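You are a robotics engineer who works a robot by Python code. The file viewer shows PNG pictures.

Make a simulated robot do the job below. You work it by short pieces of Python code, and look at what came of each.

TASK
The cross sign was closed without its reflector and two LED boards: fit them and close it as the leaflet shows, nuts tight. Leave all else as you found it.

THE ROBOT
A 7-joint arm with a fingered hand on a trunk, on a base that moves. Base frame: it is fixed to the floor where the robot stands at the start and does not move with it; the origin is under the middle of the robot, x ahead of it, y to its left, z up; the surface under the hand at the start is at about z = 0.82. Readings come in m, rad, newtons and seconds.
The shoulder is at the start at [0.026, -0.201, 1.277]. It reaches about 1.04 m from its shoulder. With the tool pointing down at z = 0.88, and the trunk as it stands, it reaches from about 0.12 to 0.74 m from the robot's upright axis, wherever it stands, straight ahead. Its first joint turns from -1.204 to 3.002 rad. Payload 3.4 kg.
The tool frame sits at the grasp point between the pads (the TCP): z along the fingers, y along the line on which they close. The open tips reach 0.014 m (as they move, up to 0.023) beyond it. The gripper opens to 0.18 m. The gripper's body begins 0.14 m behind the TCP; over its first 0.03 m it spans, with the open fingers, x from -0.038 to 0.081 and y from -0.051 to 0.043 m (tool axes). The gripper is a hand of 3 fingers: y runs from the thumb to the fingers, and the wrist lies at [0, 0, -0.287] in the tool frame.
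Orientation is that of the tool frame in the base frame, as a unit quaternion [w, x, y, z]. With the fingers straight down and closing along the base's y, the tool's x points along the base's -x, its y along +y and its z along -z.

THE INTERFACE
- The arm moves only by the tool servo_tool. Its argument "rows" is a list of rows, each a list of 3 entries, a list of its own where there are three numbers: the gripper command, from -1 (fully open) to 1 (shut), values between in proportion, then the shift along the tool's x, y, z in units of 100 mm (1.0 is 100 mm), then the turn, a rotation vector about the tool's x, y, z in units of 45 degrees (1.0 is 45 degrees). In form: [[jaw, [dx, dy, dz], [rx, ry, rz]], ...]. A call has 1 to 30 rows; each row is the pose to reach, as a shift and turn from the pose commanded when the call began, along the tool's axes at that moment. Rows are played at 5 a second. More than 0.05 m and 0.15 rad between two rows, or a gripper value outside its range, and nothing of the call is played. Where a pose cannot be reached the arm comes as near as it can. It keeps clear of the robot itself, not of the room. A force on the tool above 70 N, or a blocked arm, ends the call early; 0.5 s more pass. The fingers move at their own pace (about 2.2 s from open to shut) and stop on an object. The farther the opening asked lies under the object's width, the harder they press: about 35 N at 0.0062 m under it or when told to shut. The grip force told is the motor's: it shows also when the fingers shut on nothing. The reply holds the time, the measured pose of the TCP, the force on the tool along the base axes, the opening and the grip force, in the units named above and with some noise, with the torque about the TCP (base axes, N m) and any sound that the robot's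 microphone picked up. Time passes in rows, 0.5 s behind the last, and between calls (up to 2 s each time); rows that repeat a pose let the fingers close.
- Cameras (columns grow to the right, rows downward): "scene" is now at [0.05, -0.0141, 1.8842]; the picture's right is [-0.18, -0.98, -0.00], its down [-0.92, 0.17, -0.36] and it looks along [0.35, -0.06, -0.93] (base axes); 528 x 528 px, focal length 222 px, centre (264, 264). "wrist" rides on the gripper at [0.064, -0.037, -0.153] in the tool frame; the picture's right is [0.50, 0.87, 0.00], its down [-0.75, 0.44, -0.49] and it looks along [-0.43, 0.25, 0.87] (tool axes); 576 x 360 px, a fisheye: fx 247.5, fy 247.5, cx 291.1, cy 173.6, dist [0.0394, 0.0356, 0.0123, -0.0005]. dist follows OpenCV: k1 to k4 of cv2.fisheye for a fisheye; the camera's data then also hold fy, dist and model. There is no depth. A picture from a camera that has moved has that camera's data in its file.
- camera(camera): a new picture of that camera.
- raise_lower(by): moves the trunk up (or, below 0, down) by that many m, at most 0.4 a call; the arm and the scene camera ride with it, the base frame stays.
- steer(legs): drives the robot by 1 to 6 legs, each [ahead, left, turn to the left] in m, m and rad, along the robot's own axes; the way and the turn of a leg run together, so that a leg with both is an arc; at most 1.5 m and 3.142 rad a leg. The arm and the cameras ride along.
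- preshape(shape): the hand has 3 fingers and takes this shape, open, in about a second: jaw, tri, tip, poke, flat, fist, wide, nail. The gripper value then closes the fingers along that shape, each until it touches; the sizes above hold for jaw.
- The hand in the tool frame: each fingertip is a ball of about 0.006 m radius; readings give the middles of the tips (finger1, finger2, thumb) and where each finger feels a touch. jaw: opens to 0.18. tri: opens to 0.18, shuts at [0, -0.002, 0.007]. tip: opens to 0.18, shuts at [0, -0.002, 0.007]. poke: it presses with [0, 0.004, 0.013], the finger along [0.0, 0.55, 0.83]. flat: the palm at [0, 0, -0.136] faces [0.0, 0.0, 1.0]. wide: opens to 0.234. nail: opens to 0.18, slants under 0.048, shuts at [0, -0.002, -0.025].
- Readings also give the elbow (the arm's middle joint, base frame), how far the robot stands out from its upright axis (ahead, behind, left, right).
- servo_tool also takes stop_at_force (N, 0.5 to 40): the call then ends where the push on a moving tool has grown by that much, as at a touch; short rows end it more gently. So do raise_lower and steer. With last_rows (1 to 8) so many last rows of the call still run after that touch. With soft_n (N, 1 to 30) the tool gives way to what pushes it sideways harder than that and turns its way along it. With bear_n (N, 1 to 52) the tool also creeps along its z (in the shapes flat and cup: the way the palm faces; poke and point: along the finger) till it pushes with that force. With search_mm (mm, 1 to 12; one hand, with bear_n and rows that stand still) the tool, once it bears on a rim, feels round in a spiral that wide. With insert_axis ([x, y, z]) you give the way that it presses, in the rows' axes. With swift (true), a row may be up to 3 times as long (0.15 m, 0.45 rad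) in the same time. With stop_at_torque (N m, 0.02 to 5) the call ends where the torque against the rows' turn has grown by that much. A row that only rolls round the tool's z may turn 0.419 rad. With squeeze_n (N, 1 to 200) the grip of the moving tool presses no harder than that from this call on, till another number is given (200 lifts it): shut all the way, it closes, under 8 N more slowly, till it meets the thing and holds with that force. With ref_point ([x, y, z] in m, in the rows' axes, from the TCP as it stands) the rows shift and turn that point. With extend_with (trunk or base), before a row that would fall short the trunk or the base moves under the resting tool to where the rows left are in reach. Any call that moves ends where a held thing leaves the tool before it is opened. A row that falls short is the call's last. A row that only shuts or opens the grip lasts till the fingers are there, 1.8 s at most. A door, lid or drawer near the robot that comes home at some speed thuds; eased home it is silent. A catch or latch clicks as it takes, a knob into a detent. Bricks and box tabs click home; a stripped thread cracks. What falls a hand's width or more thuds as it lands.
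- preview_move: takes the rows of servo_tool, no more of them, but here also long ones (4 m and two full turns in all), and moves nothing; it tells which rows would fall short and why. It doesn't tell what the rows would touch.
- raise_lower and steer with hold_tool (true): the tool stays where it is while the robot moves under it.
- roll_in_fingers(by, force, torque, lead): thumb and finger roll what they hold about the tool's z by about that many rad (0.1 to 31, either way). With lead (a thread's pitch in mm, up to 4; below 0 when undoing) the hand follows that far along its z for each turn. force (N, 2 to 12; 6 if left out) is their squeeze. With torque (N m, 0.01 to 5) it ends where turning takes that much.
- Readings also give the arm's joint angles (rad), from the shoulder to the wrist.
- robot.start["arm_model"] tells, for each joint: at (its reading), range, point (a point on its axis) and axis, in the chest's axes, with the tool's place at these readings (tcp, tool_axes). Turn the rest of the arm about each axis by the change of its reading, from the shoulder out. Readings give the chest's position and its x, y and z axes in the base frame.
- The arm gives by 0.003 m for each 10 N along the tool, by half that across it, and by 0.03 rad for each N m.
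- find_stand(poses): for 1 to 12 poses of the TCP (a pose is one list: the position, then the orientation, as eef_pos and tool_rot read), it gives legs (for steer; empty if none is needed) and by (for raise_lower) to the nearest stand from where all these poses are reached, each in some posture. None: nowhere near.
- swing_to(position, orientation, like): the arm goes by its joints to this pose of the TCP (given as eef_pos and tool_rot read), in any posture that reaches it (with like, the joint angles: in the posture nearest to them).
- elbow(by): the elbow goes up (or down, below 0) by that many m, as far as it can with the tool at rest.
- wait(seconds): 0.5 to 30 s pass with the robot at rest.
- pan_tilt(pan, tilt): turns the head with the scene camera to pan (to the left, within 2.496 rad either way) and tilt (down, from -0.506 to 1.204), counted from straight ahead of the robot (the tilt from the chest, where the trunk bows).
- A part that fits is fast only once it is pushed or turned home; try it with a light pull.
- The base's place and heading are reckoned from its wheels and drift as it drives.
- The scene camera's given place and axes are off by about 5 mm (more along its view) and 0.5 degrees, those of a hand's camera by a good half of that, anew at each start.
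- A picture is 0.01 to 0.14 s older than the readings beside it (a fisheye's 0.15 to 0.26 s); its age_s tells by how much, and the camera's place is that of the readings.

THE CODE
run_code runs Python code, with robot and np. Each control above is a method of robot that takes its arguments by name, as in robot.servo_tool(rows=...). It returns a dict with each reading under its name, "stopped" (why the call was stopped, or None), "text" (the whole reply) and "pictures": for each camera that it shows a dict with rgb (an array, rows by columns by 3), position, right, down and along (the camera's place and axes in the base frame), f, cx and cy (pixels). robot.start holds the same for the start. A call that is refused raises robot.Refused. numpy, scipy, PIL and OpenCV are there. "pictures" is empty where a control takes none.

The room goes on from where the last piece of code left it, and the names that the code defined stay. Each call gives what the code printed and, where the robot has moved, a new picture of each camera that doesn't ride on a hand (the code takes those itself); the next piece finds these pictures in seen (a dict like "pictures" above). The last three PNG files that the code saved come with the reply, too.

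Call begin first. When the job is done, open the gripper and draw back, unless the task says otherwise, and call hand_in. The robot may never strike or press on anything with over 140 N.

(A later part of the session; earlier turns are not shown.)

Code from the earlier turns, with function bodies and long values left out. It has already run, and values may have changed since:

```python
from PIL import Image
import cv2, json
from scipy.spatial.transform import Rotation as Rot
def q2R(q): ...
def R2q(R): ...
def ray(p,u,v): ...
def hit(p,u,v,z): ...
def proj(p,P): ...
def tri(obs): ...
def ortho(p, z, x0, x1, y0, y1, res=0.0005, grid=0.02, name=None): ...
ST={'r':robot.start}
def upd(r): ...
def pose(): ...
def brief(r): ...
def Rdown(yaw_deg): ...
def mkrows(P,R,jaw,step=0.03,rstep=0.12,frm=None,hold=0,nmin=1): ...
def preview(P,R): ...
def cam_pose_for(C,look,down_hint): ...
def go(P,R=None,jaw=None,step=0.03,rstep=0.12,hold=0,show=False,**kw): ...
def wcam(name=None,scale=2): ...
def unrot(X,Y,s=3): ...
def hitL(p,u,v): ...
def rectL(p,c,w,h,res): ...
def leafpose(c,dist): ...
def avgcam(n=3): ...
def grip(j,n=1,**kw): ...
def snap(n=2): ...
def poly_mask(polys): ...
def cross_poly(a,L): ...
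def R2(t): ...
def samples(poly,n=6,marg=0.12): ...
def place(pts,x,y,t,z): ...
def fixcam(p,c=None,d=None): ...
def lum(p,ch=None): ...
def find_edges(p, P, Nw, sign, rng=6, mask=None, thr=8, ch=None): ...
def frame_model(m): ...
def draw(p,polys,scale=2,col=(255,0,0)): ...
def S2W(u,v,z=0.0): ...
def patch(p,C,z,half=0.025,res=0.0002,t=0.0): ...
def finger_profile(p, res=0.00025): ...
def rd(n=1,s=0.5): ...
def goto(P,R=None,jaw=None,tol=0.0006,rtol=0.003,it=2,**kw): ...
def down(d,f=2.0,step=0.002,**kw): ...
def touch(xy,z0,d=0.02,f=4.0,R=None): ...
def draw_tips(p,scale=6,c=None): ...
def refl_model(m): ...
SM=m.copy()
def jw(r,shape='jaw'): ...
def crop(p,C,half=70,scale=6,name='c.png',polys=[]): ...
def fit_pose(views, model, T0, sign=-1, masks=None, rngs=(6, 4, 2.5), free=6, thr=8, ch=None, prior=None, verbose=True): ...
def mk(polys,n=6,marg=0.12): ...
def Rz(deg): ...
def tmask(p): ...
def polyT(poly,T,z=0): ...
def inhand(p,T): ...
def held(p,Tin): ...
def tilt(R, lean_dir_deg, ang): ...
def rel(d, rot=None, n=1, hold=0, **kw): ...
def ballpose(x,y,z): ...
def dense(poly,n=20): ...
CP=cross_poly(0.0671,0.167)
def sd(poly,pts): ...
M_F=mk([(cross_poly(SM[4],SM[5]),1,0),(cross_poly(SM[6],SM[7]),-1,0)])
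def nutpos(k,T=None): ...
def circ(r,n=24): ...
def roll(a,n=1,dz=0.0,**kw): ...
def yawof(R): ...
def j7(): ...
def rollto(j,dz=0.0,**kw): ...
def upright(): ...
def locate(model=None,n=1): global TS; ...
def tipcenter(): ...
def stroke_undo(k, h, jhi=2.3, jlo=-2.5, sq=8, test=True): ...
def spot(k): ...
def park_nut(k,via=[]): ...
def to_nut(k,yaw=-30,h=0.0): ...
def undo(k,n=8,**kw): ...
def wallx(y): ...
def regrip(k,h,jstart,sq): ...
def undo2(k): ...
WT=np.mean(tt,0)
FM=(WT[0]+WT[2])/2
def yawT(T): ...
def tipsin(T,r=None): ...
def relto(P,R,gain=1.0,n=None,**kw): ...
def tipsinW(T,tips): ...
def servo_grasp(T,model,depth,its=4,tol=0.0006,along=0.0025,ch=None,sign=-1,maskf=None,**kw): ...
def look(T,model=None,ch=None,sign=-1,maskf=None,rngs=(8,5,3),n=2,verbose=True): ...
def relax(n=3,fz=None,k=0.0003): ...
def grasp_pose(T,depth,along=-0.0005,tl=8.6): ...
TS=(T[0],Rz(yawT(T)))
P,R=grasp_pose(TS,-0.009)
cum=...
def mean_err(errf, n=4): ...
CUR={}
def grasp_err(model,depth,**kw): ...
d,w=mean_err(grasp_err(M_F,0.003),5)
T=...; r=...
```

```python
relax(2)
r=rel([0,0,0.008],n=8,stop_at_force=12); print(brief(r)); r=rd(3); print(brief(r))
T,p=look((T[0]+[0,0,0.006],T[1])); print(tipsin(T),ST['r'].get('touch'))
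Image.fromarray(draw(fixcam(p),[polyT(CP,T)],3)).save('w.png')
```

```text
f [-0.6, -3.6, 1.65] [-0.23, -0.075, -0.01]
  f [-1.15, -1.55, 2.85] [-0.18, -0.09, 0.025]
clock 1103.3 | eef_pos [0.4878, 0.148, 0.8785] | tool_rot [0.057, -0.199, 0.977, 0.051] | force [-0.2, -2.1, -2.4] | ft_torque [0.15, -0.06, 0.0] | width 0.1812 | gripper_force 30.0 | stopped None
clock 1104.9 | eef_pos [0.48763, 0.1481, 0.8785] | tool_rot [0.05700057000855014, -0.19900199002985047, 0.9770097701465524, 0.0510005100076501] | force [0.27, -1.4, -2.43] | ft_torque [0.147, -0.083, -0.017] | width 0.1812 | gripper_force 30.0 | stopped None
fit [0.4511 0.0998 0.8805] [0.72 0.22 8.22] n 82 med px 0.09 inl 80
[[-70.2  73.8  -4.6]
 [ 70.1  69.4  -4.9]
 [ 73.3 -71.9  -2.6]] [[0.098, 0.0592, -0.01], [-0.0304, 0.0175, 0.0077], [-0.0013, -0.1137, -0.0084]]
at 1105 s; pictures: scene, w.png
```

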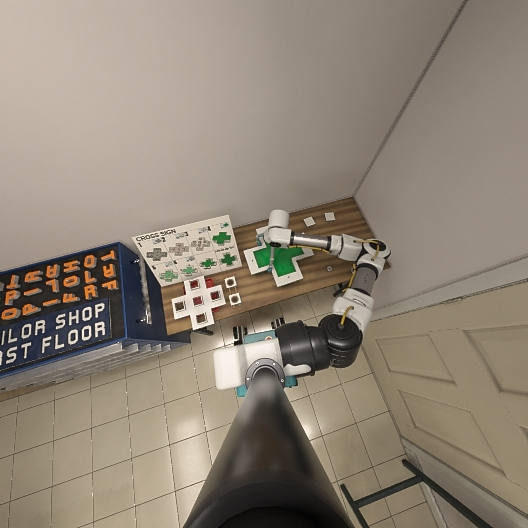

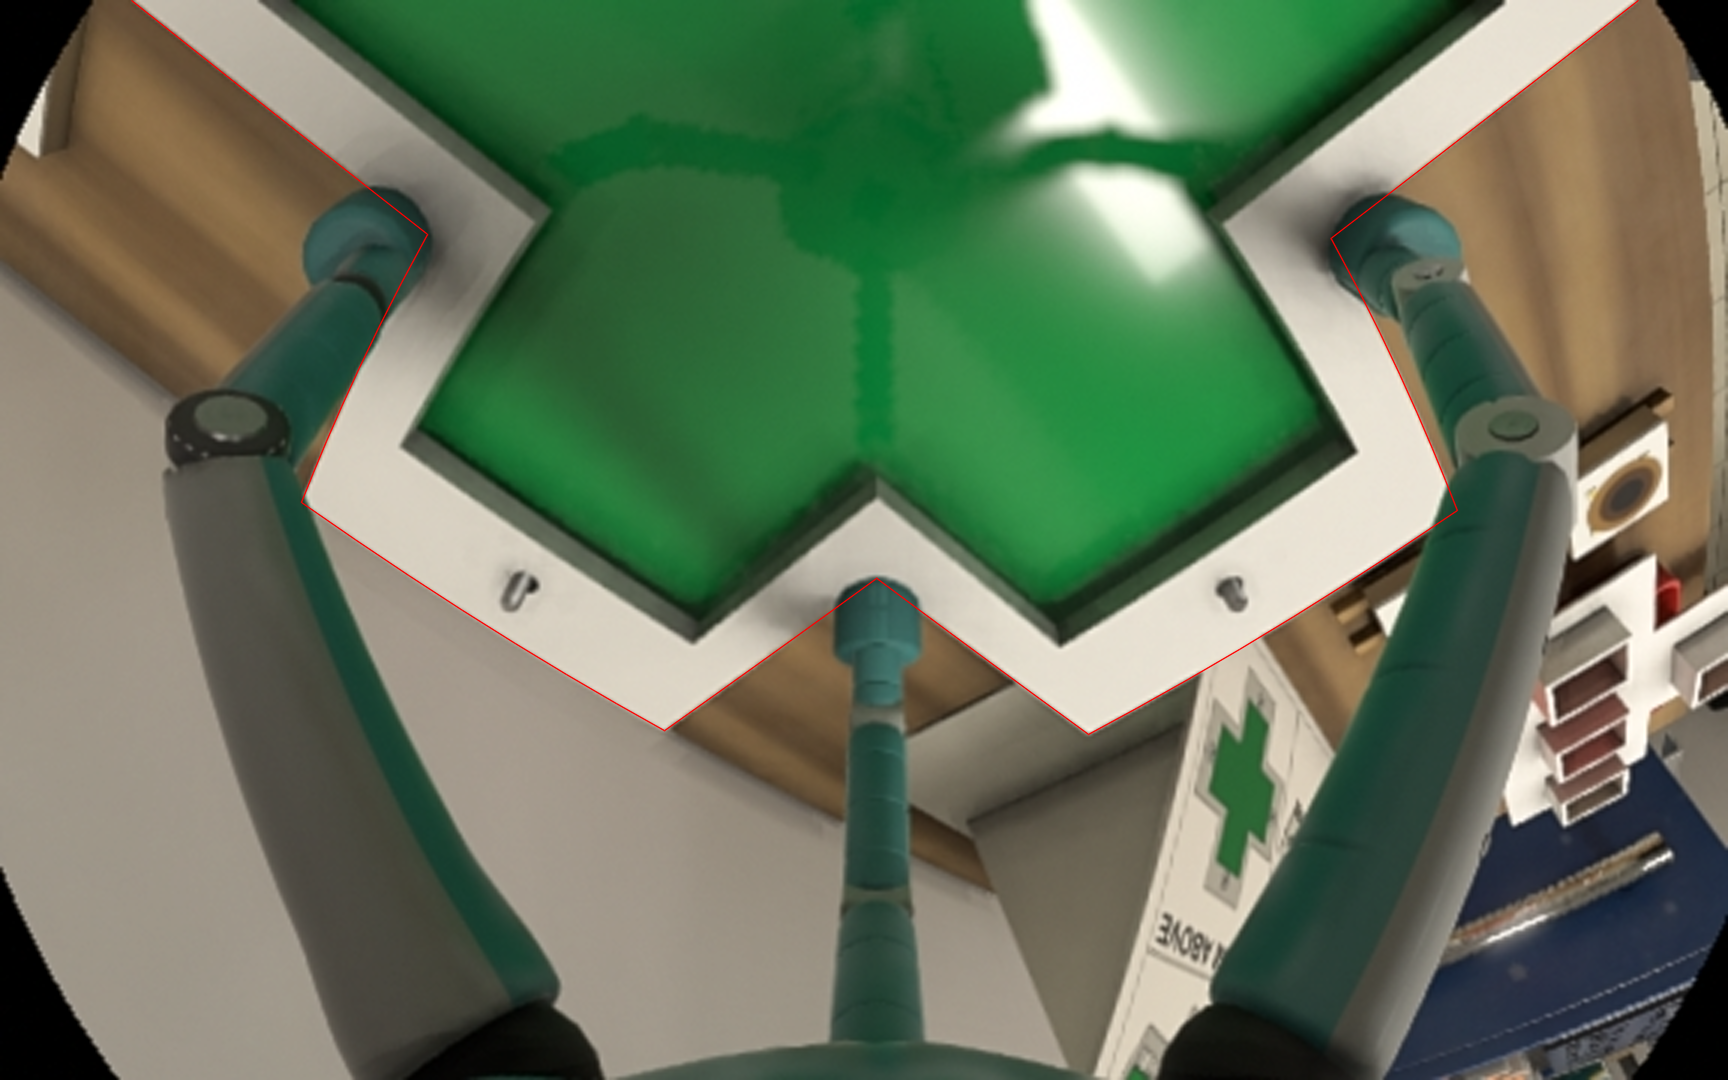

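```python
Tin=inhand(p,T)
r=rel([0.0,-0.0005,0.022],n=14,stop_at_force=5); print(brief(r))
if not r['stopped']:
    r=rel([0,0,0.015],n=4); rd(3); print(brief(ST['r']))
    pp=dict(tcp=pose()[0],R=pose()[1]); T,p=look(held(pp,Tin)); Tin=inhand(p,T); print(Tin[0],tipsin(T))
    robot.wait(seconds=6); T,p=look(T); Tin=inhand(p,T); print(Tin[0],tipsin(T))
Image.fromarray(draw(fixcam(p),[polyT(CP,T)],2)).save('w.png')
```

```text
clock 1108.8 | eef_pos [0.4873, 0.1484, 0.9005] | tool_rot [0.057, -0.203, 0.976, 0.049] | force [-0.1, -0.2, -2.1] | ft_torque [0.08, -0.07, -0.01] | width 0.181 | gripper_force 30.3 | stopped None
clock 1111.8 | eef_pos [0.48913, 0.14823, 0.91527] | tool_rot [0.05701328564351277, -0.20304731553742272, 0.976227487509973, 0.05001165407325683] | force [0.1, 0.17, -2.53] | ft_torque [0.083, -0.08, 0.003] | width 0.1813 | gripper_force 29.5 | stopped None
fit [0.4511 0.1006 0.9161] [0.93 0.58 8.59] n 84 med px 0.12 inl 79
[ 0.0531 -0.0281 -0.0101] [[-68.8  73.3  -4.2]
 [ 71.3  69.5  -4.5]
 [ 74.5 -72.4  -1.5]]
fit [0.4511 0.1008 0.9161] [0.95 0.57 8.52] n 84 med px 0.12 inl 79
[ 0.053  -0.0279 -0.0099] [[-68.9  73.   -4. ]
 [ 71.2  69.3  -4.4]
 [ 74.8 -71.2  -2.1]]
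at 1119 s; pictures: scene, w.png
```

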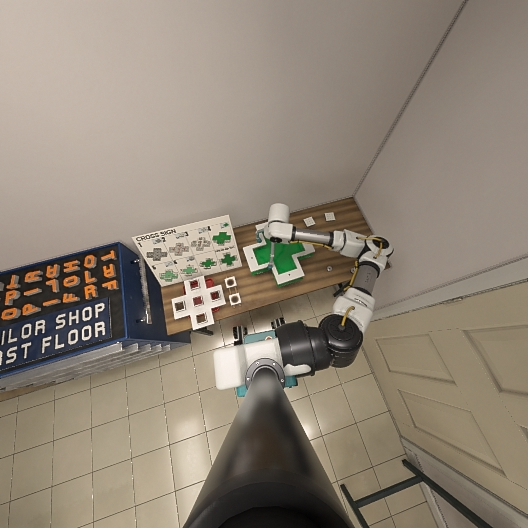

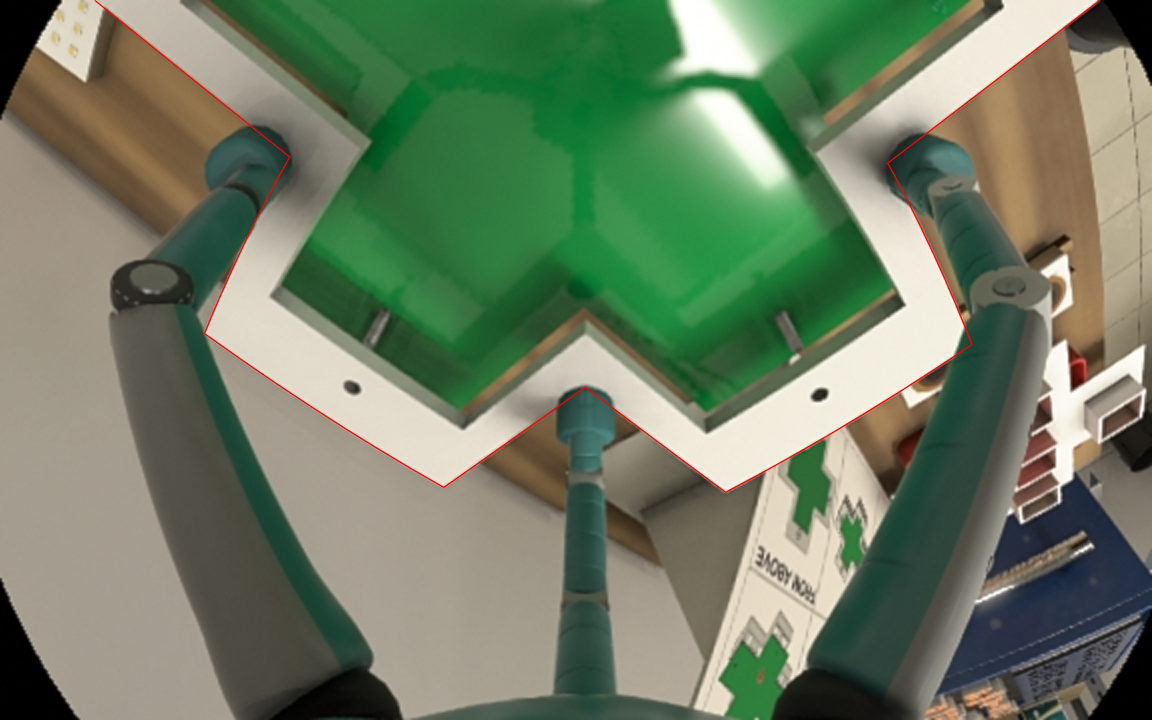

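```python
def toolfor(pos,yaw,Tin):
    R=Rz(yaw)@Tin[1].T; return np.asarray(pos,float)-R@Tin[0],R
def carry(pos,yaw,step=0.012,**kw):
    P,R=toolfor(pos,yaw,Tin); return go(P,R,step=step,rstep=0.05,**kw)
def nowheld(): return held(dict(tcp=pose()[0],R=pose()[1]),Tin)
carry([0.445,0.09,0.925],9)
carry([0.40,-0.08,0.925],13,show=True)
r=carry([0.361,-0.238,0.915],18,show=True); print(r['stands out'],r['elbow'])
r=carry([0.361,-0.238,0.865],18,show=True,stop_at_force=4)
T,p=look(nowheld()); Tin=inhand(p,T); print(Tin[0],tipsin(T))
Image.fromarray(draw(fixcam(p),[polyT(CP,T),polyT(cross_poly(SM[6],SM[7]),(np.array([0.361,-0.238,0.835]),Rz(18)))],2)).save('w.png')
```

```text
clock 1123.5 | eef_pos [0.4338, -0.0332, 0.9247] | tool_rot [0.061, -0.244, 0.967, 0.043] | force [0.0, -0.1, -2.2] | ft_torque [0.15, -0.08, 0.01] | width 0.1812 | gripper_force 29.9 | stopped None
clock 1127.0 | eef_pos [0.3916, -0.1837, 0.9131] | tool_rot [0.06, -0.283, 0.956, 0.048] | force [0.7, 1.0, -1.1] | ft_torque [0.09, -0.1, -0.01] | width 0.1812 | gripper_force 29.9 | stopped None
[0.496, 0.273, 0.26, 0.665] [0.0253, -0.3164, 1.2982]
clock 1129.6 | eef_pos [0.3902, -0.1851, 0.8634] | tool_rot [0.057, -0.285, 0.956, 0.046] | force [0.0, -0.4, -2.8] | ft_torque [0.13, -0.08, -0.02] | width 0.1807 | gripper_force 30.1 | stopped None
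fit [ 0.361  -0.2374  0.8651] [ 0.06 -0.13 17.94] n 77 med px 0.10 inl 71
[ 0.0522 -0.0276 -0.0105] [[-69.8  72.3  -4.6]
 [ 70.2  69.1  -5.5]
 [ 73.8 -72.2  -1.7]]
at 1130 s; pictures: scene, w.png
```

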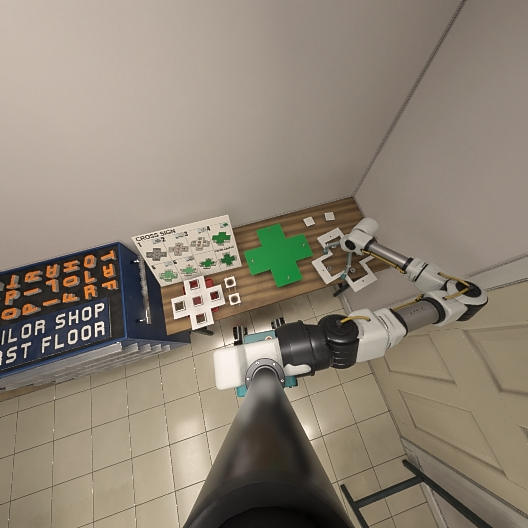

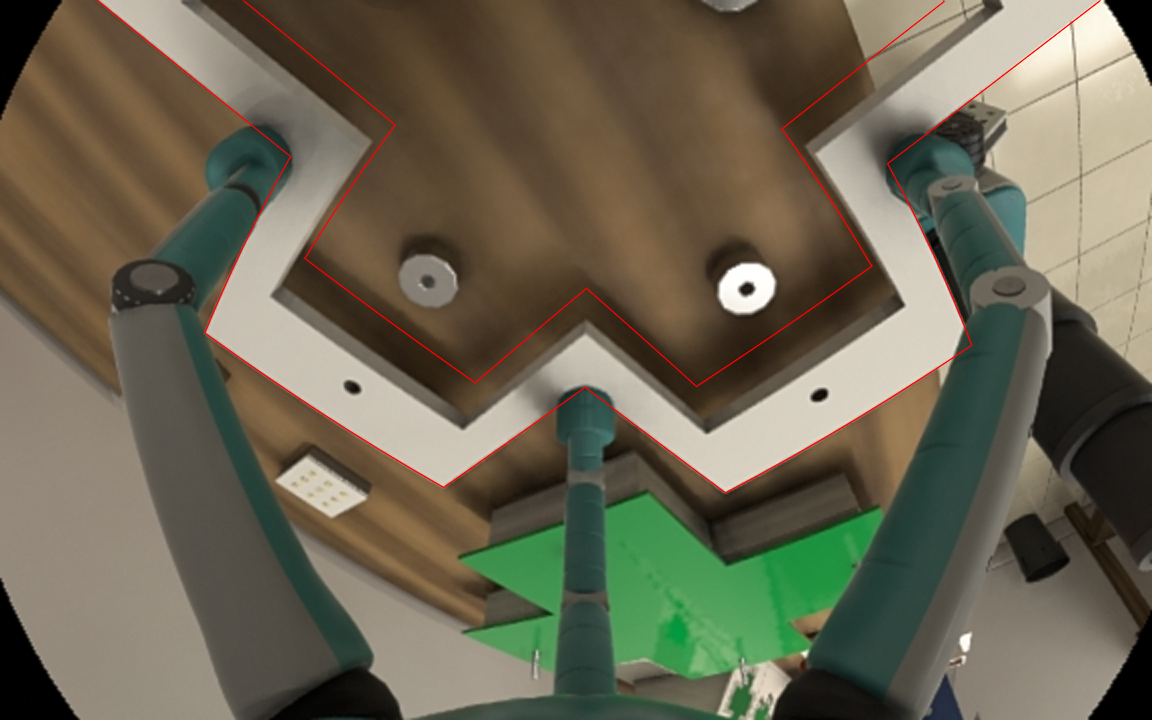

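```python
r=carry([0.360,-0.243,0.86],15,show=True); r=carry([0.360,-0.243,0.842],15,step=0.004,show=True,stop_at_force=3)
if not r['stopped']:
    r=down(0.016,3.5,0.001); print(brief(r))
    T,p=look(nowheld()); print(tipsin(T))
    if r['stopped']:
        r=grip(-0.98,10); print(brief(r),r['fingertips'])
        r=rel([0,0,0.012],n=6,stop_at_force=3); print(brief(r))
        if not r['stopped']: r=rel([-0.003,-0.006,0.04],n=5)
        TF_PARK,p=look((np.array([0.36,-0.243,0.829]),Rz(15)))
Image.fromarray(draw(fixcam(p),[polyT(CP,TF_PARK)],2)).save('w.png')
```

```text
clock 1131.3 | eef_pos [0.3907, -0.1928, 0.8583] | tool_rot [0.057, -0.26, 0.963, 0.043] | force [0.6, 0.3, -2.2] | ft_torque [0.08, -0.03, 0.01] | width 0.1807 | gripper_force 30.1 | stopped None
clock 1132.9 | eef_pos [0.3927, -0.1912, 0.8411] | tool_rot [0.057, -0.261, 0.963, 0.041] | force [-0.1, -0.3, -2.0] | ft_torque [0.11, -0.05, 0.01] | width 0.1807 | gripper_force 29.8 | stopped None
clock 1136.2 | eef_pos [0.3922, -0.1916, 0.8297] | tool_rot [0.058, -0.261, 0.963, 0.043] | force [-0.3, -0.1, -1.9] | ft_torque [0.15, -0.07, 0.0] | width 0.1807 | gripper_force 30.1 | stopped stopped in row 14: the force on the tool changed by as much as was asked; the commanded pose now lies on the row's line, as far along as the tool got
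fit [ 0.3623 -0.2426  0.8321] [ 0.05  0.12 15.14] n 82 med px 0.06 inl 80
[[-71.2  72.9  -5.2]
 [ 68.8  69.5  -5.8]
 [ 72.7 -70.4  -2.4]]
clock 1140.6 | eef_pos [0.3924, -0.1915, 0.8293] | tool_rot [0.057, -0.261, 0.963, 0.044] | force [-0.1, 0.4, -0.5] | ft_torque [0.03, 0.01, 0.0] | width 0.2308 | gripper_force 0.0 | stopped None [[0.1056, 0.0612, -0.0088], [-0.1069, 0.061, -0.0099], [-0.0002, -0.1226, -0.009]]
clock 1142.3 | eef_pos [0.3931, -0.1913, 0.8404] | tool_rot [0.057, -0.261, 0.963, 0.044] | force [-0.9, 1.0, -0.6] | ft_torque [0.04, 0.0, 0.0] | width 0.2308 | gripper_force 0.1 | stopped None
fit [ 0.3614 -0.2432  0.8299] [-0.05  0.   15.18] n 94 med px 0.07 inl 94
at 1144 s; pictures: scene, w.png
```

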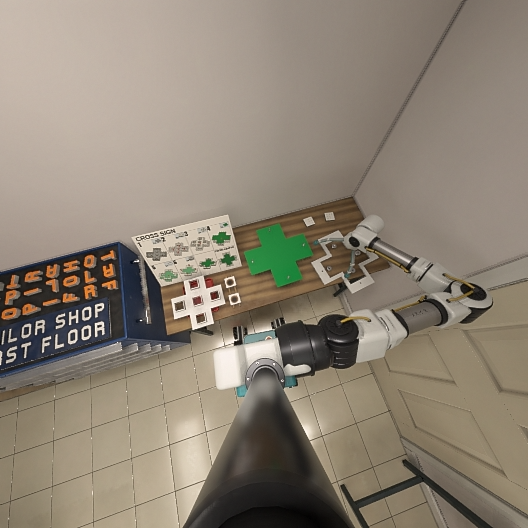

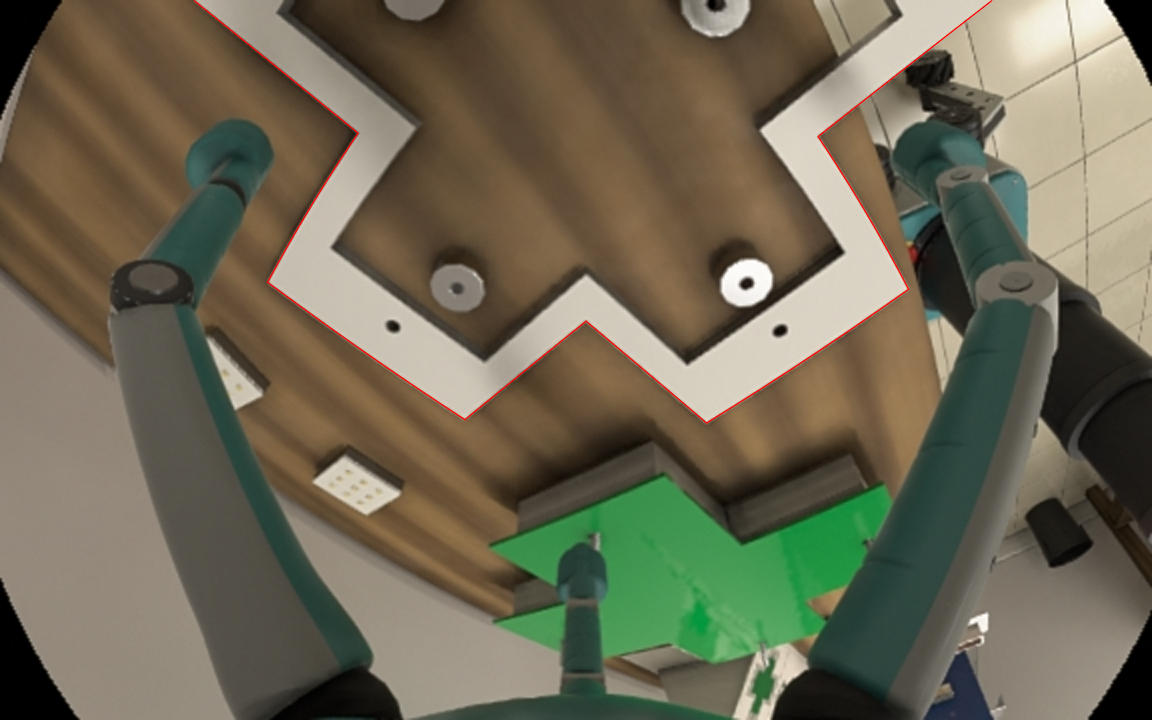

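```python
GCH=[-1,1,0]
M_G=mk([(CP,1,0)],n=8)
pside=p
TG=(TS[0]+[0,0,-0.008],TS[1])
rel([0,0,0.05],n=3)
P,R=grasp_pose(TG,-0.06); go([0.44,0.0,0.95],R); go(P,R)
def fmask(p):
    # fingers: teal, with blue close to green
    g=p['rgb'].astype(float); m=((g[...,1]-g[...,0]>12)&(g[...,2]-g[...,0]>0.72*(g[...,1]-g[...,0]))&(g[...,1]<190)).astype(np.uint8)
    m=cv2.morphologyEx(m,cv2.MORPH_OPEN,np.ones((3,3),np.uint8))
    return cv2.dilate(m,np.ones((9,9),np.uint8))>0
TG,p=look(TG,M_G,ch=GCH,maskf=fmask)
A=draw(fixcam(p),[polyT(CP,TG)],2)
TH=(np.array([TG[0][0],TG[0][1],0.821]),Rz(yawT(TG)))
Bm=draw(fixcam(pside),[polyT(cross_poly(0.06,0.16),TH),polyT(CP,(TG[0],TH[1]))],5)[1000:1700,1150:2302]
Image.fromarray(np.vstack([A,Bm])).save('w.png')
```

```text
fit [0.45   0.099  0.8655] [-0.09  0.1   8.31] n 59 med px 0.07 inl 59
at 1150 s; pictures: scene, w.png
```

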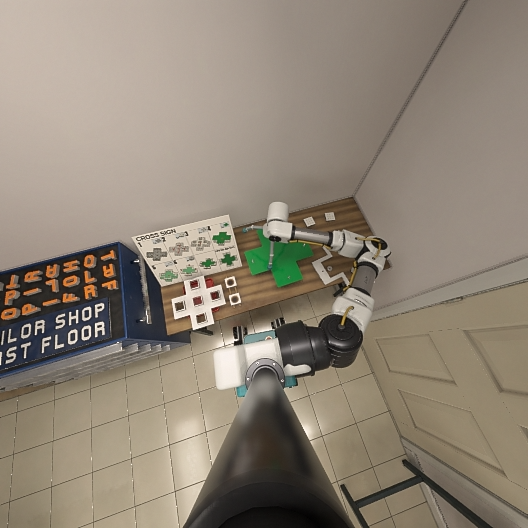

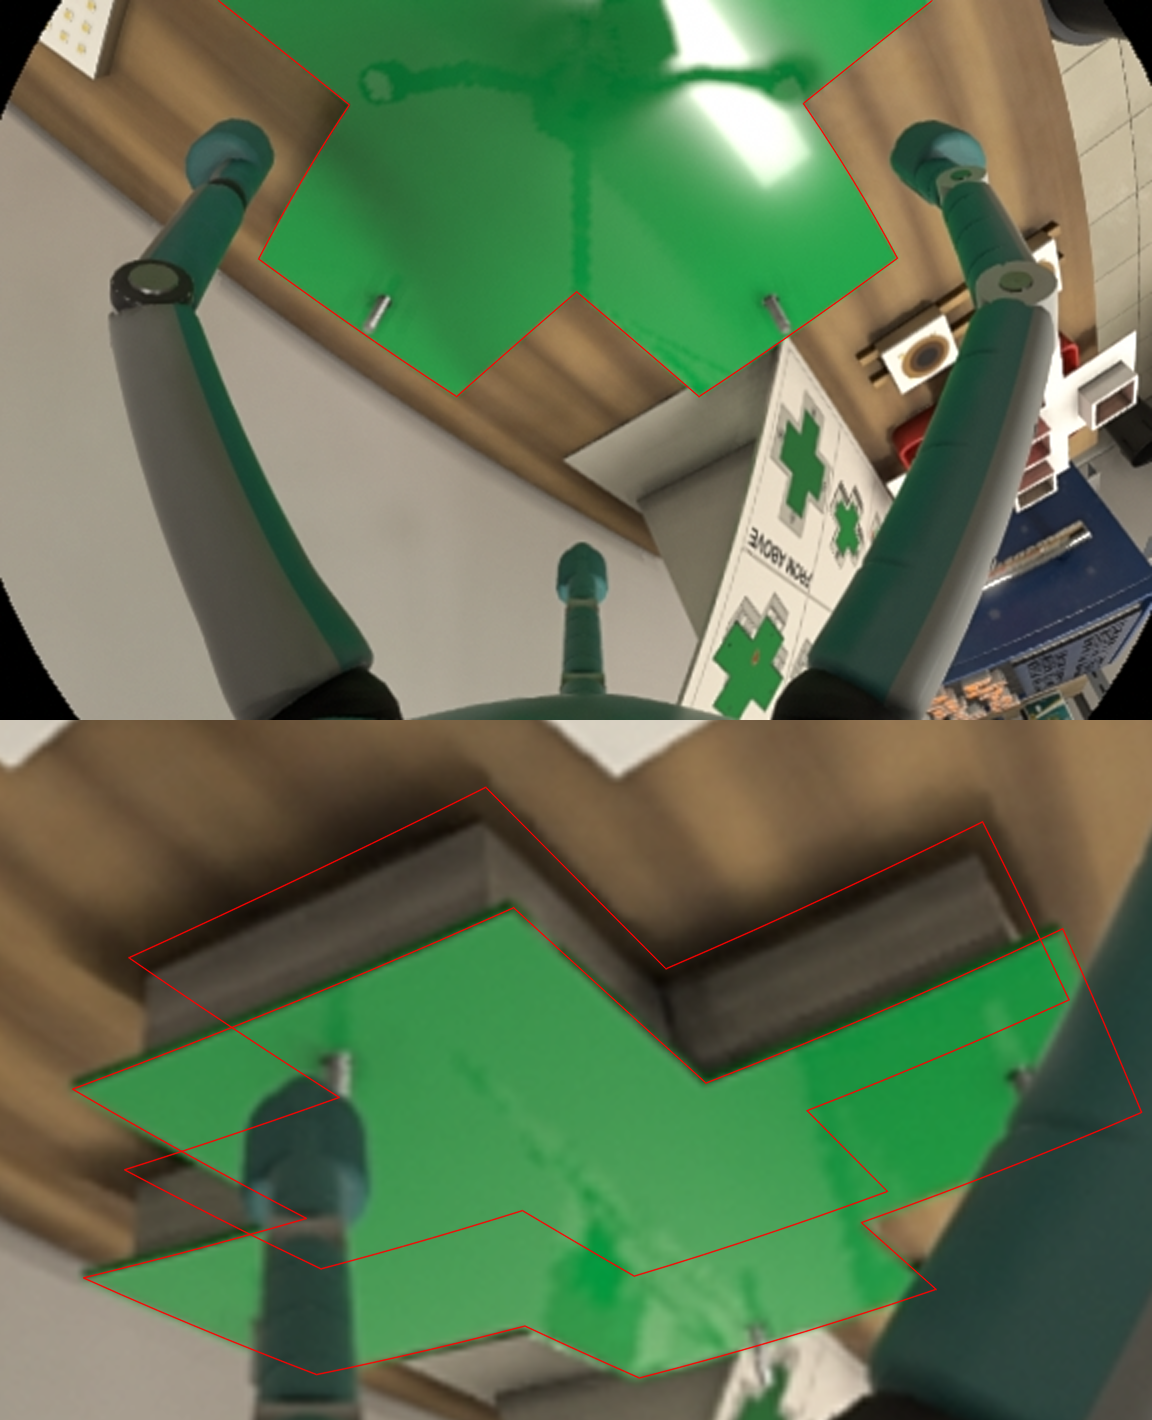

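```python
P,R=grasp_pose((TG[0],Rz(yawT(TG))),-0.010); go(P,R,jaw=-1,step=0.012)
CUR['T']=TG; GK=dict(ch=GCH,maskf=fmask)
d,w=mean_err(grasp_err(M_G,0.0023,**GK),5)
rel([d[0],d[1],0],w,n=2); r=rel([0,0,d[2]],n=10,stop_at_force=3); print(brief(r),r.get('touch'))
T,p=look(CUR['T'],M_G,**GK); print(tipsinW(T,WT))
```

```text
mean err [ -0.2  -0.5 -12.9] [ 0.03 -0.03  0.1 ] sd [1.  1.  0.5]
clock 1159.0 | eef_pos [0.4888, 0.1499, 0.8618] | tool_rot [0.055, -0.204, 0.976, 0.052] | force [-0.3, -0.6, -0.2] | ft_torque [-0.01, -0.02, 0.0] | width 0.2331 | gripper_force 0.0 | stopped None None
fit [0.45   0.0991 0.8647] [-0.03  0.04  8.3 ] n 58 med px 0.10 inl 58
[[-75.1  74.6  -2.6]
 [130.8 130.2  25. ]
 [ 78.  -76.6  -4.6]]
at 1160 s; pictures: scene
```

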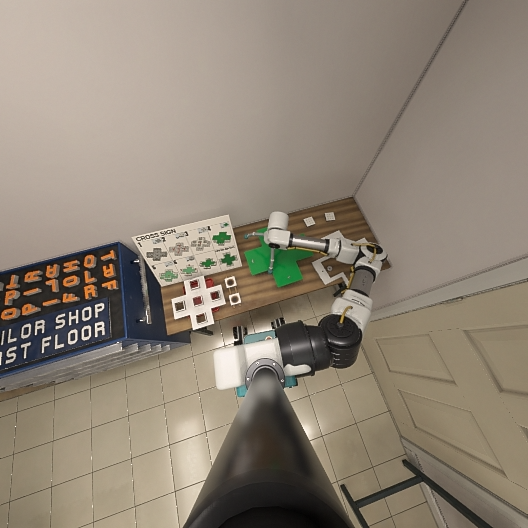

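```python
r=rel([-0.0005,0,0.0026],n=3,stop_at_force=3); print(brief(r))
r=grip(1.0,30,squeeze_n=20); r=grip(1.0,8); print(brief(r),r.get('touch')); r=rd(2)
T,p=look(T,M_G,**GK); print(tipsin((np.array([T[0][0],T[0][1],0.8665]),T[1])),brief(ST['r']))
relax(2)
r=rel([0,0,0.008],n=8,stop_at_force=10); r=rd(3); print(brief(r))
T,p=look((T[0]+[0,0,0.006],T[1]),M_G,**GK); print(tipsin(T),ST['r'].get('touch'))
Image.fromarray(draw(fixcam(p),[polyT(CP,T)],2)).save('w.png')
```

```text
clock 1160.4 | eef_pos [0.4871, 0.1483, 0.863] | tool_rot [0.055, -0.204, 0.976, 0.051] | force [1.0, -0.2, 0.0] | ft_torque [0.02, 0.0, 0.0] | width 0.2331 | gripper_force 0.1 | stopped None
clock 1168.6 | eef_pos [0.4859, 0.1482, 0.8652] | tool_rot [0.056, -0.204, 0.976, 0.049] | force [-1.9, -2.5, 1.5] | ft_torque [-0.24, -0.03, 0.02] | width 0.1832 | gripper_force 19.8 | stopped None [[0.0978, 0.0578, -0.008], [-0.0298, 0.0174, 0.0076], [-0.0008, -0.1155, -0.009]]
fit [0.4501 0.1014 0.8647] [-0.03 -0.05  8.25] n 54 med px 0.09 inl 54
[[-71.9  71.7  -3.8]
 [ 68.9  68.1  -2.8]
 [ 72.7 -72.7  -3.3]] clock 1170.1 | eef_pos [0.486, 0.148, 0.8651] | tool_rot [0.057, -0.204, 0.976, 0.049] | force [-1.7, -4.0, 0.7] | ft_torque [-0.18, -0.02, 0.1] | width 0.1825 | gripper_force 20.4 | stopped None
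  f [-0.85, -3.2, 1.7] [-0.15, -0.045, 0.085]
  f [-0.8, -0.05, 0.6] [-0.175, -0.105, 0.065]
clock 1177.0 | eef_pos [0.48667, 0.14697, 0.88157] | tool_rot [0.053661623255251464, -0.20464837820025317, 0.9765852378853163, 0.03899672594074916] | force [-4.33, -2.47, 18.87] | ft_torque [-0.913, 0.113, 0.007] | width 0.0505 | gripper_force 20.0 | stopped None
fit [0.4506 0.0995 0.863 ] [0.28 0.1  8.21] n 55 med px 0.04 inl 53
[[38.1 42.4 11.7]
 [20.1 18.7 13.9]
 [47.9 26.7  9.1]] [None, None, [0.004, -0.0154, 0.0082]]
at 1178 s; pictures: scene, w.png
```

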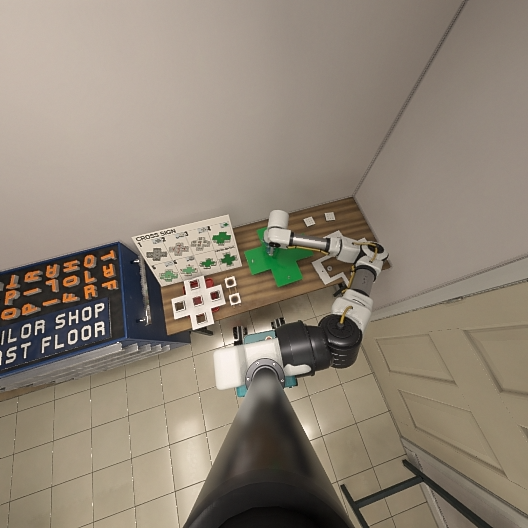

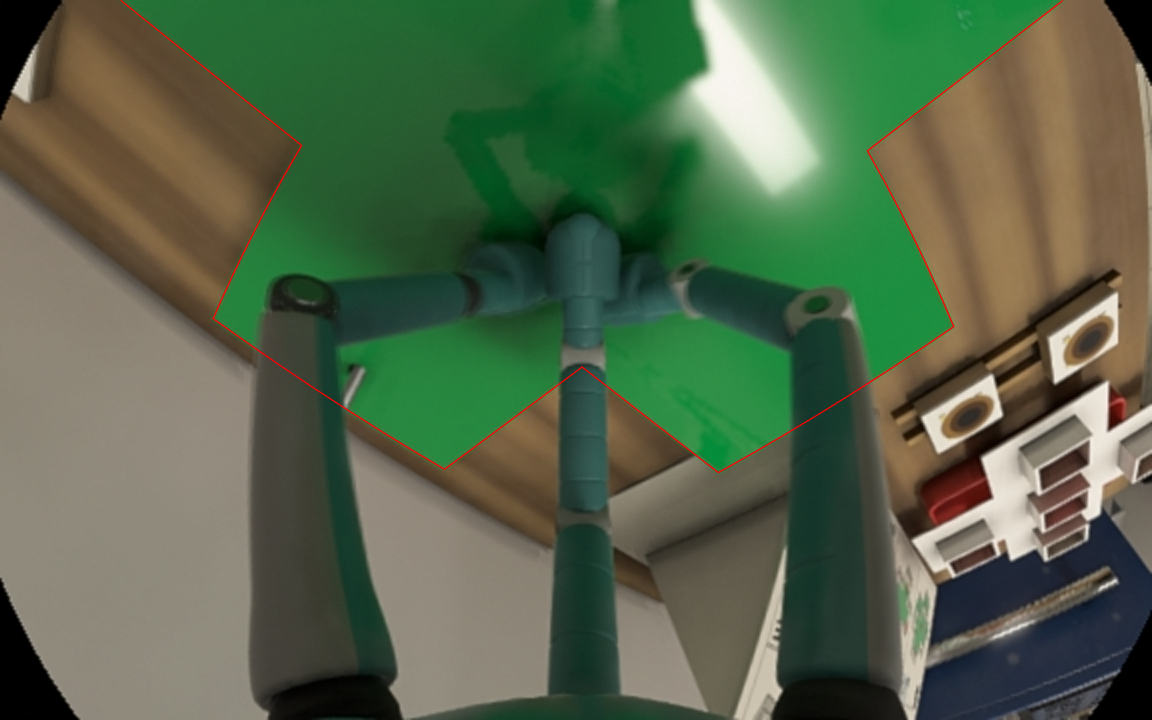

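```python
r=rel([0,0,0.03],n=4); print(brief(r))
r=grip(-1,8); print(brief(r),r['fingertips'])
P,R=grasp_pose((TG[0],Rz(yawT(TG))),-0.04); go(P,R)
TG,p=look(TG,M_G,**GK)
Image.fromarray(draw(fixcam(p),[polyT(CP,TG)],2)).save('w.png')
```

```text
clock 1180.3 | eef_pos [0.4866, 0.1466, 0.8736] | tool_rot [0.056, -0.203, 0.976, 0.053] | force [0.0, 0.4, 0.3] | ft_torque [0.01, -0.02, 0.0] | width 0.0199 | gripper_force 19.9 | stopped stopped in row 2: the held thing left the tool; the commanded pose is now the measured one
clock 1182.7 | eef_pos [0.4873, 0.1477, 0.874] | tool_rot [0.056, -0.203, 0.976, 0.053] | force [0.0, 0.1, -0.2] | ft_torque [-0.01, -0.02, 0.0] | width 0.2322 | gripper_force 0.1 | stopped None [[0.1058, 0.0621, -0.0091], [-0.1064, 0.0624, -0.0101], [-0.0005, -0.1236, -0.0092]]
fit [0.4514 0.0987 0.8656] [-0.05 -0.06  8.24] n 60 med px 0.07 inl 60
at 1184 s; pictures: scene, w.png
```

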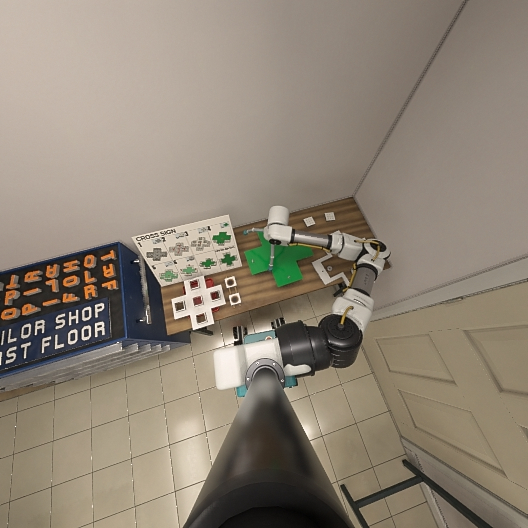

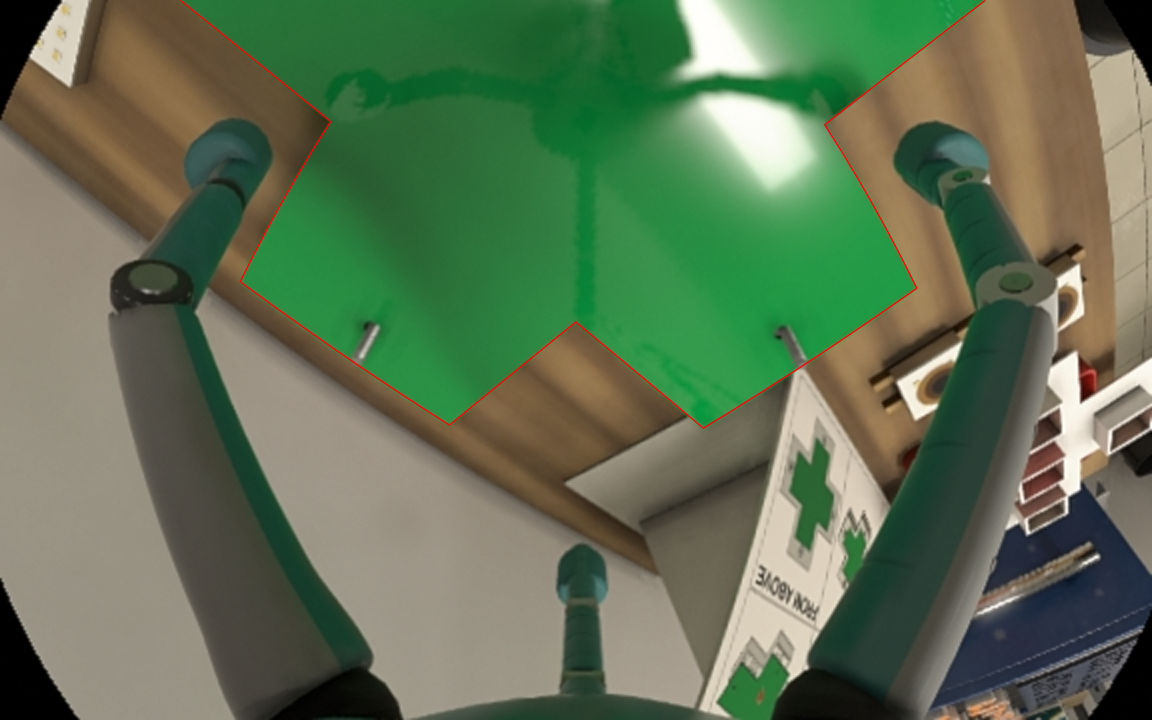

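```python
ZG=0.866
def grasp_pose2(T,depth,tl,along=-0.0015):
    return grasp_pose(T,depth,along,tl)
def grasp_err(model,depth,tl=8.6,dzfix=0.0,along=-0.0005,**kw):
    def f():
        T,p=look(CUR['T'],model,verbose=False,n=1,rngs=(6,3),**kw); CUR['T']=T
        P,R=grasp_pose((T[0]+[0,0,dzfix],Rz(yawT(T))),depth,along,tl); return P-pose()[0],Rot.from_matrix(R@pose()[1].T).as_rotvec()
    return f
P,R=grasp_pose((TG[0],Rz(yawT(TG))),-0.010,-0.0015,10.0); go(P,R,jaw=-1,step=0.012)
CUR['T']=TG
d,w=mean_err(grasp_err(M_G,0.0055,10.0,0.001,-0.0015,**GK),5)
rel([d[0],d[1],0],w,n=2); r=rel([0,0,d[2]],n=12,stop_at_force=3); print(brief(r),r.get('touch'))
T,p=look(CUR['T'],M_G,**GK); print(tipsinW((T[0]+[0,0,0.001],T[1]),WT))
def report(T,n=3):
    rs=[robot.wait(seconds=0.5) for i in range(n)]; r=upd(rs[-1]); p0,R=pose()
    tips=np.mean([x['fingertips'] for x in rs],0)
    def inT(q): return (((np.array(q)@R.T+p0)-T[0]-[0,0,0.001])@T[1]*1000).round(1)
    for i in range(3):
        tc=[x['touch'][i] for x in rs if x.get('touch') and x['touch'][i] is not None]
        print('   tip',i,inT(tips[i]),'touch',inT(np.mean(tc,0)) if tc else None)
    print('   f',np.mean([x['force'] for x in rs],0).round(1),np.mean([x['ft_torque'] for x in rs],0).round(2),'grip',r['gripper_force'],r['width'],r['eef_pos'])
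if not r['stopped']:
    r=grip(1.0,30,squeeze_n=13); r=grip(1.0,8); T,p=look(T,M_G,**GK); report(T)
```

```text
mean err [  1.3  -0.3 -14.9] [ 0.05 -0.37  0.12] sd [1.2 0.8 0.4]
clock 1193.2 | eef_pos [0.4891, 0.1464, 0.8623] | tool_rot [0.065, -0.199, 0.976, 0.056] | force [-0.1, -0.3, -0.3] | ft_torque [-0.01, 0.0, -0.05] | width 0.2322 | gripper_force 0.0 | stopped None None
fit [0.4521 0.0984 0.8652] [-0.04 -0.    8.22] n 59 med px 0.08 inl 58
[[-76.5  74.1  -4.9]
 [129.4 127.5  26.6]
 [ 75.2 -78.4  -6.3]]
fit [0.4518 0.0995 0.8651] [ 0.17 -0.09  8.12] n 57 med px 0.09 inl 54
   tip 0 [-71.   70.7  -5.9] touch [-67.1  71.3  -2.8]
   tip 1 [70.8 68.9 -4.5] touch [69.1 67.3 -4.8]
   tip 2 [ 74.3 -73.2  -5.7] touch [ 72.7 -68.7  -0.8]
   f [-1.  -1.   0.9] [-0.15 -0.04  0.04] grip 13.3 0.1836 [0.4887, 0.1465, 0.8628]
at 1204 s; pictures: scene
```

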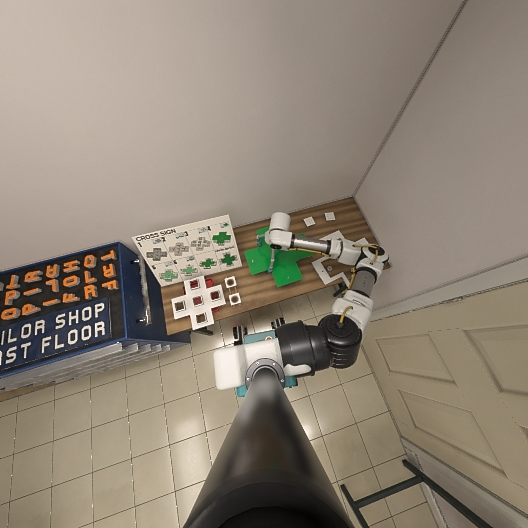

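```python
r=rel([0,0,0.005],n=5,stop_at_force=8); print(brief(r))
T,p=look((T[0]+[0,0,0.004],T[1]),M_G,**GK); report(T)
robot.wait(seconds=5); T,p=look(T,M_G,**GK); report(T); Tin=inhand(p,T); print(Tin[0])
```

```text
clock 1205.7 | eef_pos [0.4886, 0.1491, 0.8664] | tool_rot [0.067, -0.199, 0.976, 0.059] | force [-1.6, -0.3, -2.5] | ft_torque [0.04, -0.05, 0.0] | width 0.1847 | gripper_force 13.2 | stopped None
fit [0.4521 0.0997 0.8677] [ 0.74 -0.32  8.1 ] n 56 med px 0.07 inl 55
   tip 0 [-70.9  73.4  -5.4] touch [-67.5  73.8  -2.4]
   tip 1 [70.7 71.2 -4.6] touch [68.9 69.5 -4.2]
   tip 2 [ 73.5 -70.6  -5.7] touch [ 72.5 -65.9  -2.3]
   f [-0.1  0.  -2.6] [ 0.07 -0.08  0.06] grip 13.1 0.1831 [0.4887, 0.1491, 0.8664]
fit [0.4521 0.1    0.8678] [ 0.81 -0.11  8.07] n 57 med px 0.07 inl 56
   tip 0 [-71.1  74.2  -6. ] touch [-67.4  73.   -2.7]
   tip 1 [70.7 70.9 -4.5] touch [68.8 69.3 -4. ]
   tip 2 [ 73.9 -70.9  -5.3] touch [ 72.8 -66.   -1. ]
   f [-0.3 -0.7 -2.6] [ 0.05 -0.06  0.04] grip 13.5 0.1824 [0.4888, 0.149, 0.8664]
[ 0.052  -0.03   -0.0122]
at 1215 s; pictures: scene
```

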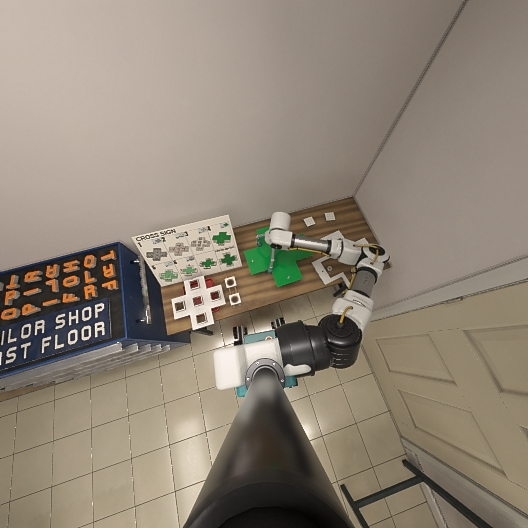

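```python
r=grip(1.0,3,squeeze_n=16)
for dz in (0.012,0.022):
    r=rel([0,0,dz],n=10,stop_at_force=4); print(brief(r))
    T,p=look(nowheld(),M_G,**GK); report(T); Tin=inhand(p,T); print(Tin[0])
    if r['stopped']: break
Image.fromarray(draw(fixcam(p),[polyT(CP,T)],2)).save('w.png')
```

```text
clock 1218.5 | eef_pos [0.488, 0.1504, 0.8796] | tool_rot [0.069, -0.206, 0.975, 0.049] | force [-5.1, 3.8, 1.0] | ft_torque [-0.46, -0.31, 0.21] | width 0.176 | gripper_force 16.2 | stopped stopped in row 10: the force on the tool changed by as much as was asked; the commanded pose now lies on the row's line, as far along as the tool got
fit [0.4496 0.0959 0.8749] [1.07 1.15 7.54] n 41 med px 0.07 inl 40
   tip 0 [-68.1  73.2  -4.2] touch [-65.4  73.7  -3.1]
   tip 1 [69.8 67.4  2.7] touch [68.6 70.  -3.5]
   tip 2 [ 74.5 -48.4  -1.1] touch [ 73.4 -52.6  -6.3]
   f [-4.7  3.8  1.5] [-0.44 -0.31  0.18] grip 16.2 0.1761 [0.488, 0.1504, 0.8796]
[ 0.057  -0.0343 -0.0065]
at 1221 s; pictures: scene, w.png
```

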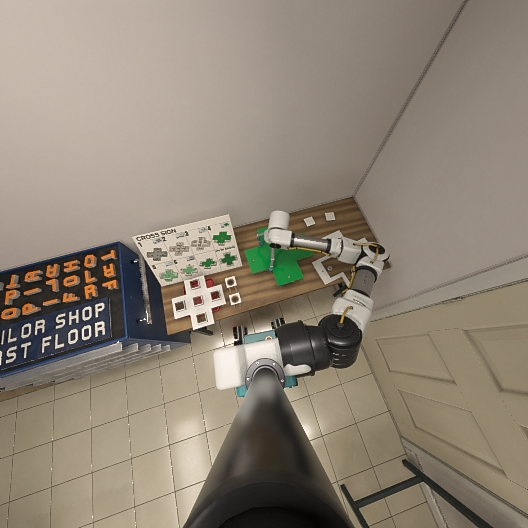

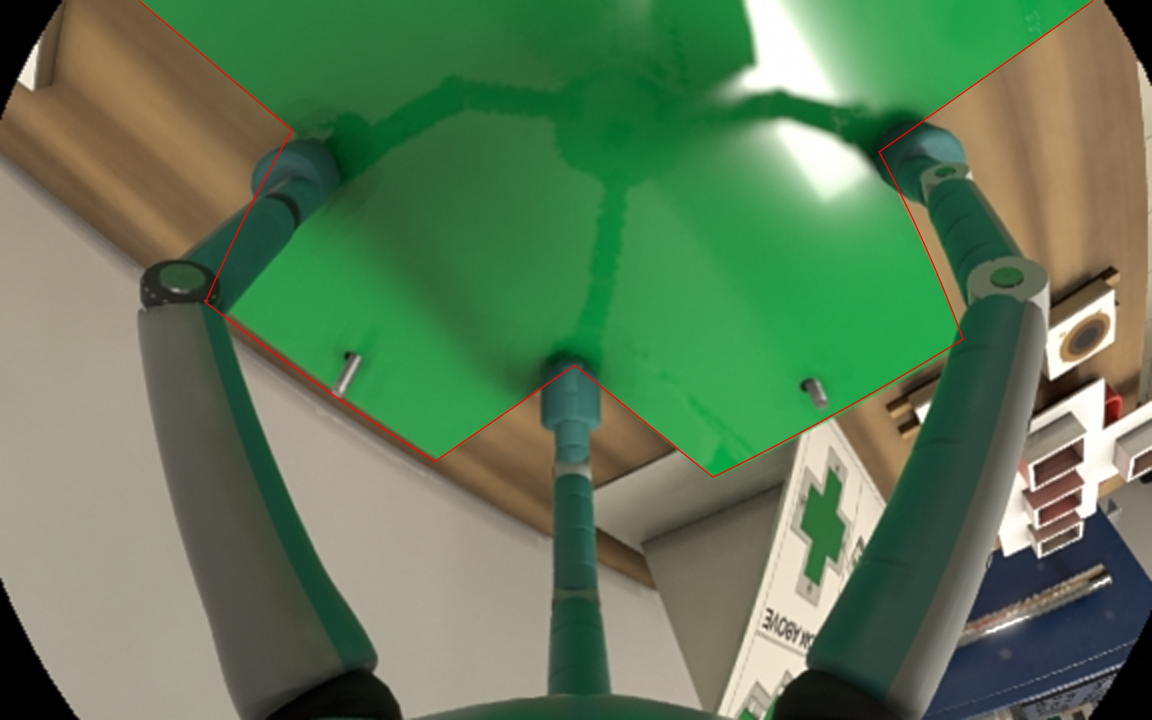

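```python
r=rel([-0.001,0.001,-0.007],n=6,stop_at_force=8); print(brief(r))
r=grip(-1,10); print(brief(r),r['fingertips'])
r=rel([0,0,0.03],n=5); print(brief(r))
TG,p=look(TG,M_G,**GK)
Image.fromarray(draw(fixcam(p),[polyT(CP,TG)],2)).save('w.png')
```

```text
clock 1222.3 | eef_pos [0.4853, 0.1492, 0.88] | tool_rot [0.071, -0.207, 0.975, 0.047] | force [-10.2, 0.1, 1.0] | ft_torque [-0.35, -0.32, 0.21] | width 0.1724 | gripper_force 16.1 | stopped stopped in row 6: the force on the tool changed by as much as was asked; the commanded pose now lies on the row's line, as far along as the tool got
clock 1225.8 | eef_pos [0.487, 0.1491, 0.8794] | tool_rot [0.071, -0.207, 0.975, 0.048] | force [0.0, -0.8, -0.5] | ft_torque [0.0, -0.03, 0.02] | width 0.2319 | gripper_force 0.1 | stopped None [[0.1068, 0.0624, -0.0099], [-0.1073, 0.0618, -0.0101], [-0.0002, -0.1232, -0.0092]]
clock 1227.3 | eef_pos [0.4891, 0.1471, 0.9071] | tool_rot [0.067, -0.201, 0.976, 0.055] | force [-0.3, -0.1, -0.4] | ft_torque [0.02, 0.0, -0.01] | width 0.2319 | gripper_force 0.0 | stopped None
fit [0.4513 0.098  0.8652] [-0.01  0.07  8.12] n 60 med px 0.06 inl 59
at 1228 s; pictures: scene, w.png
```

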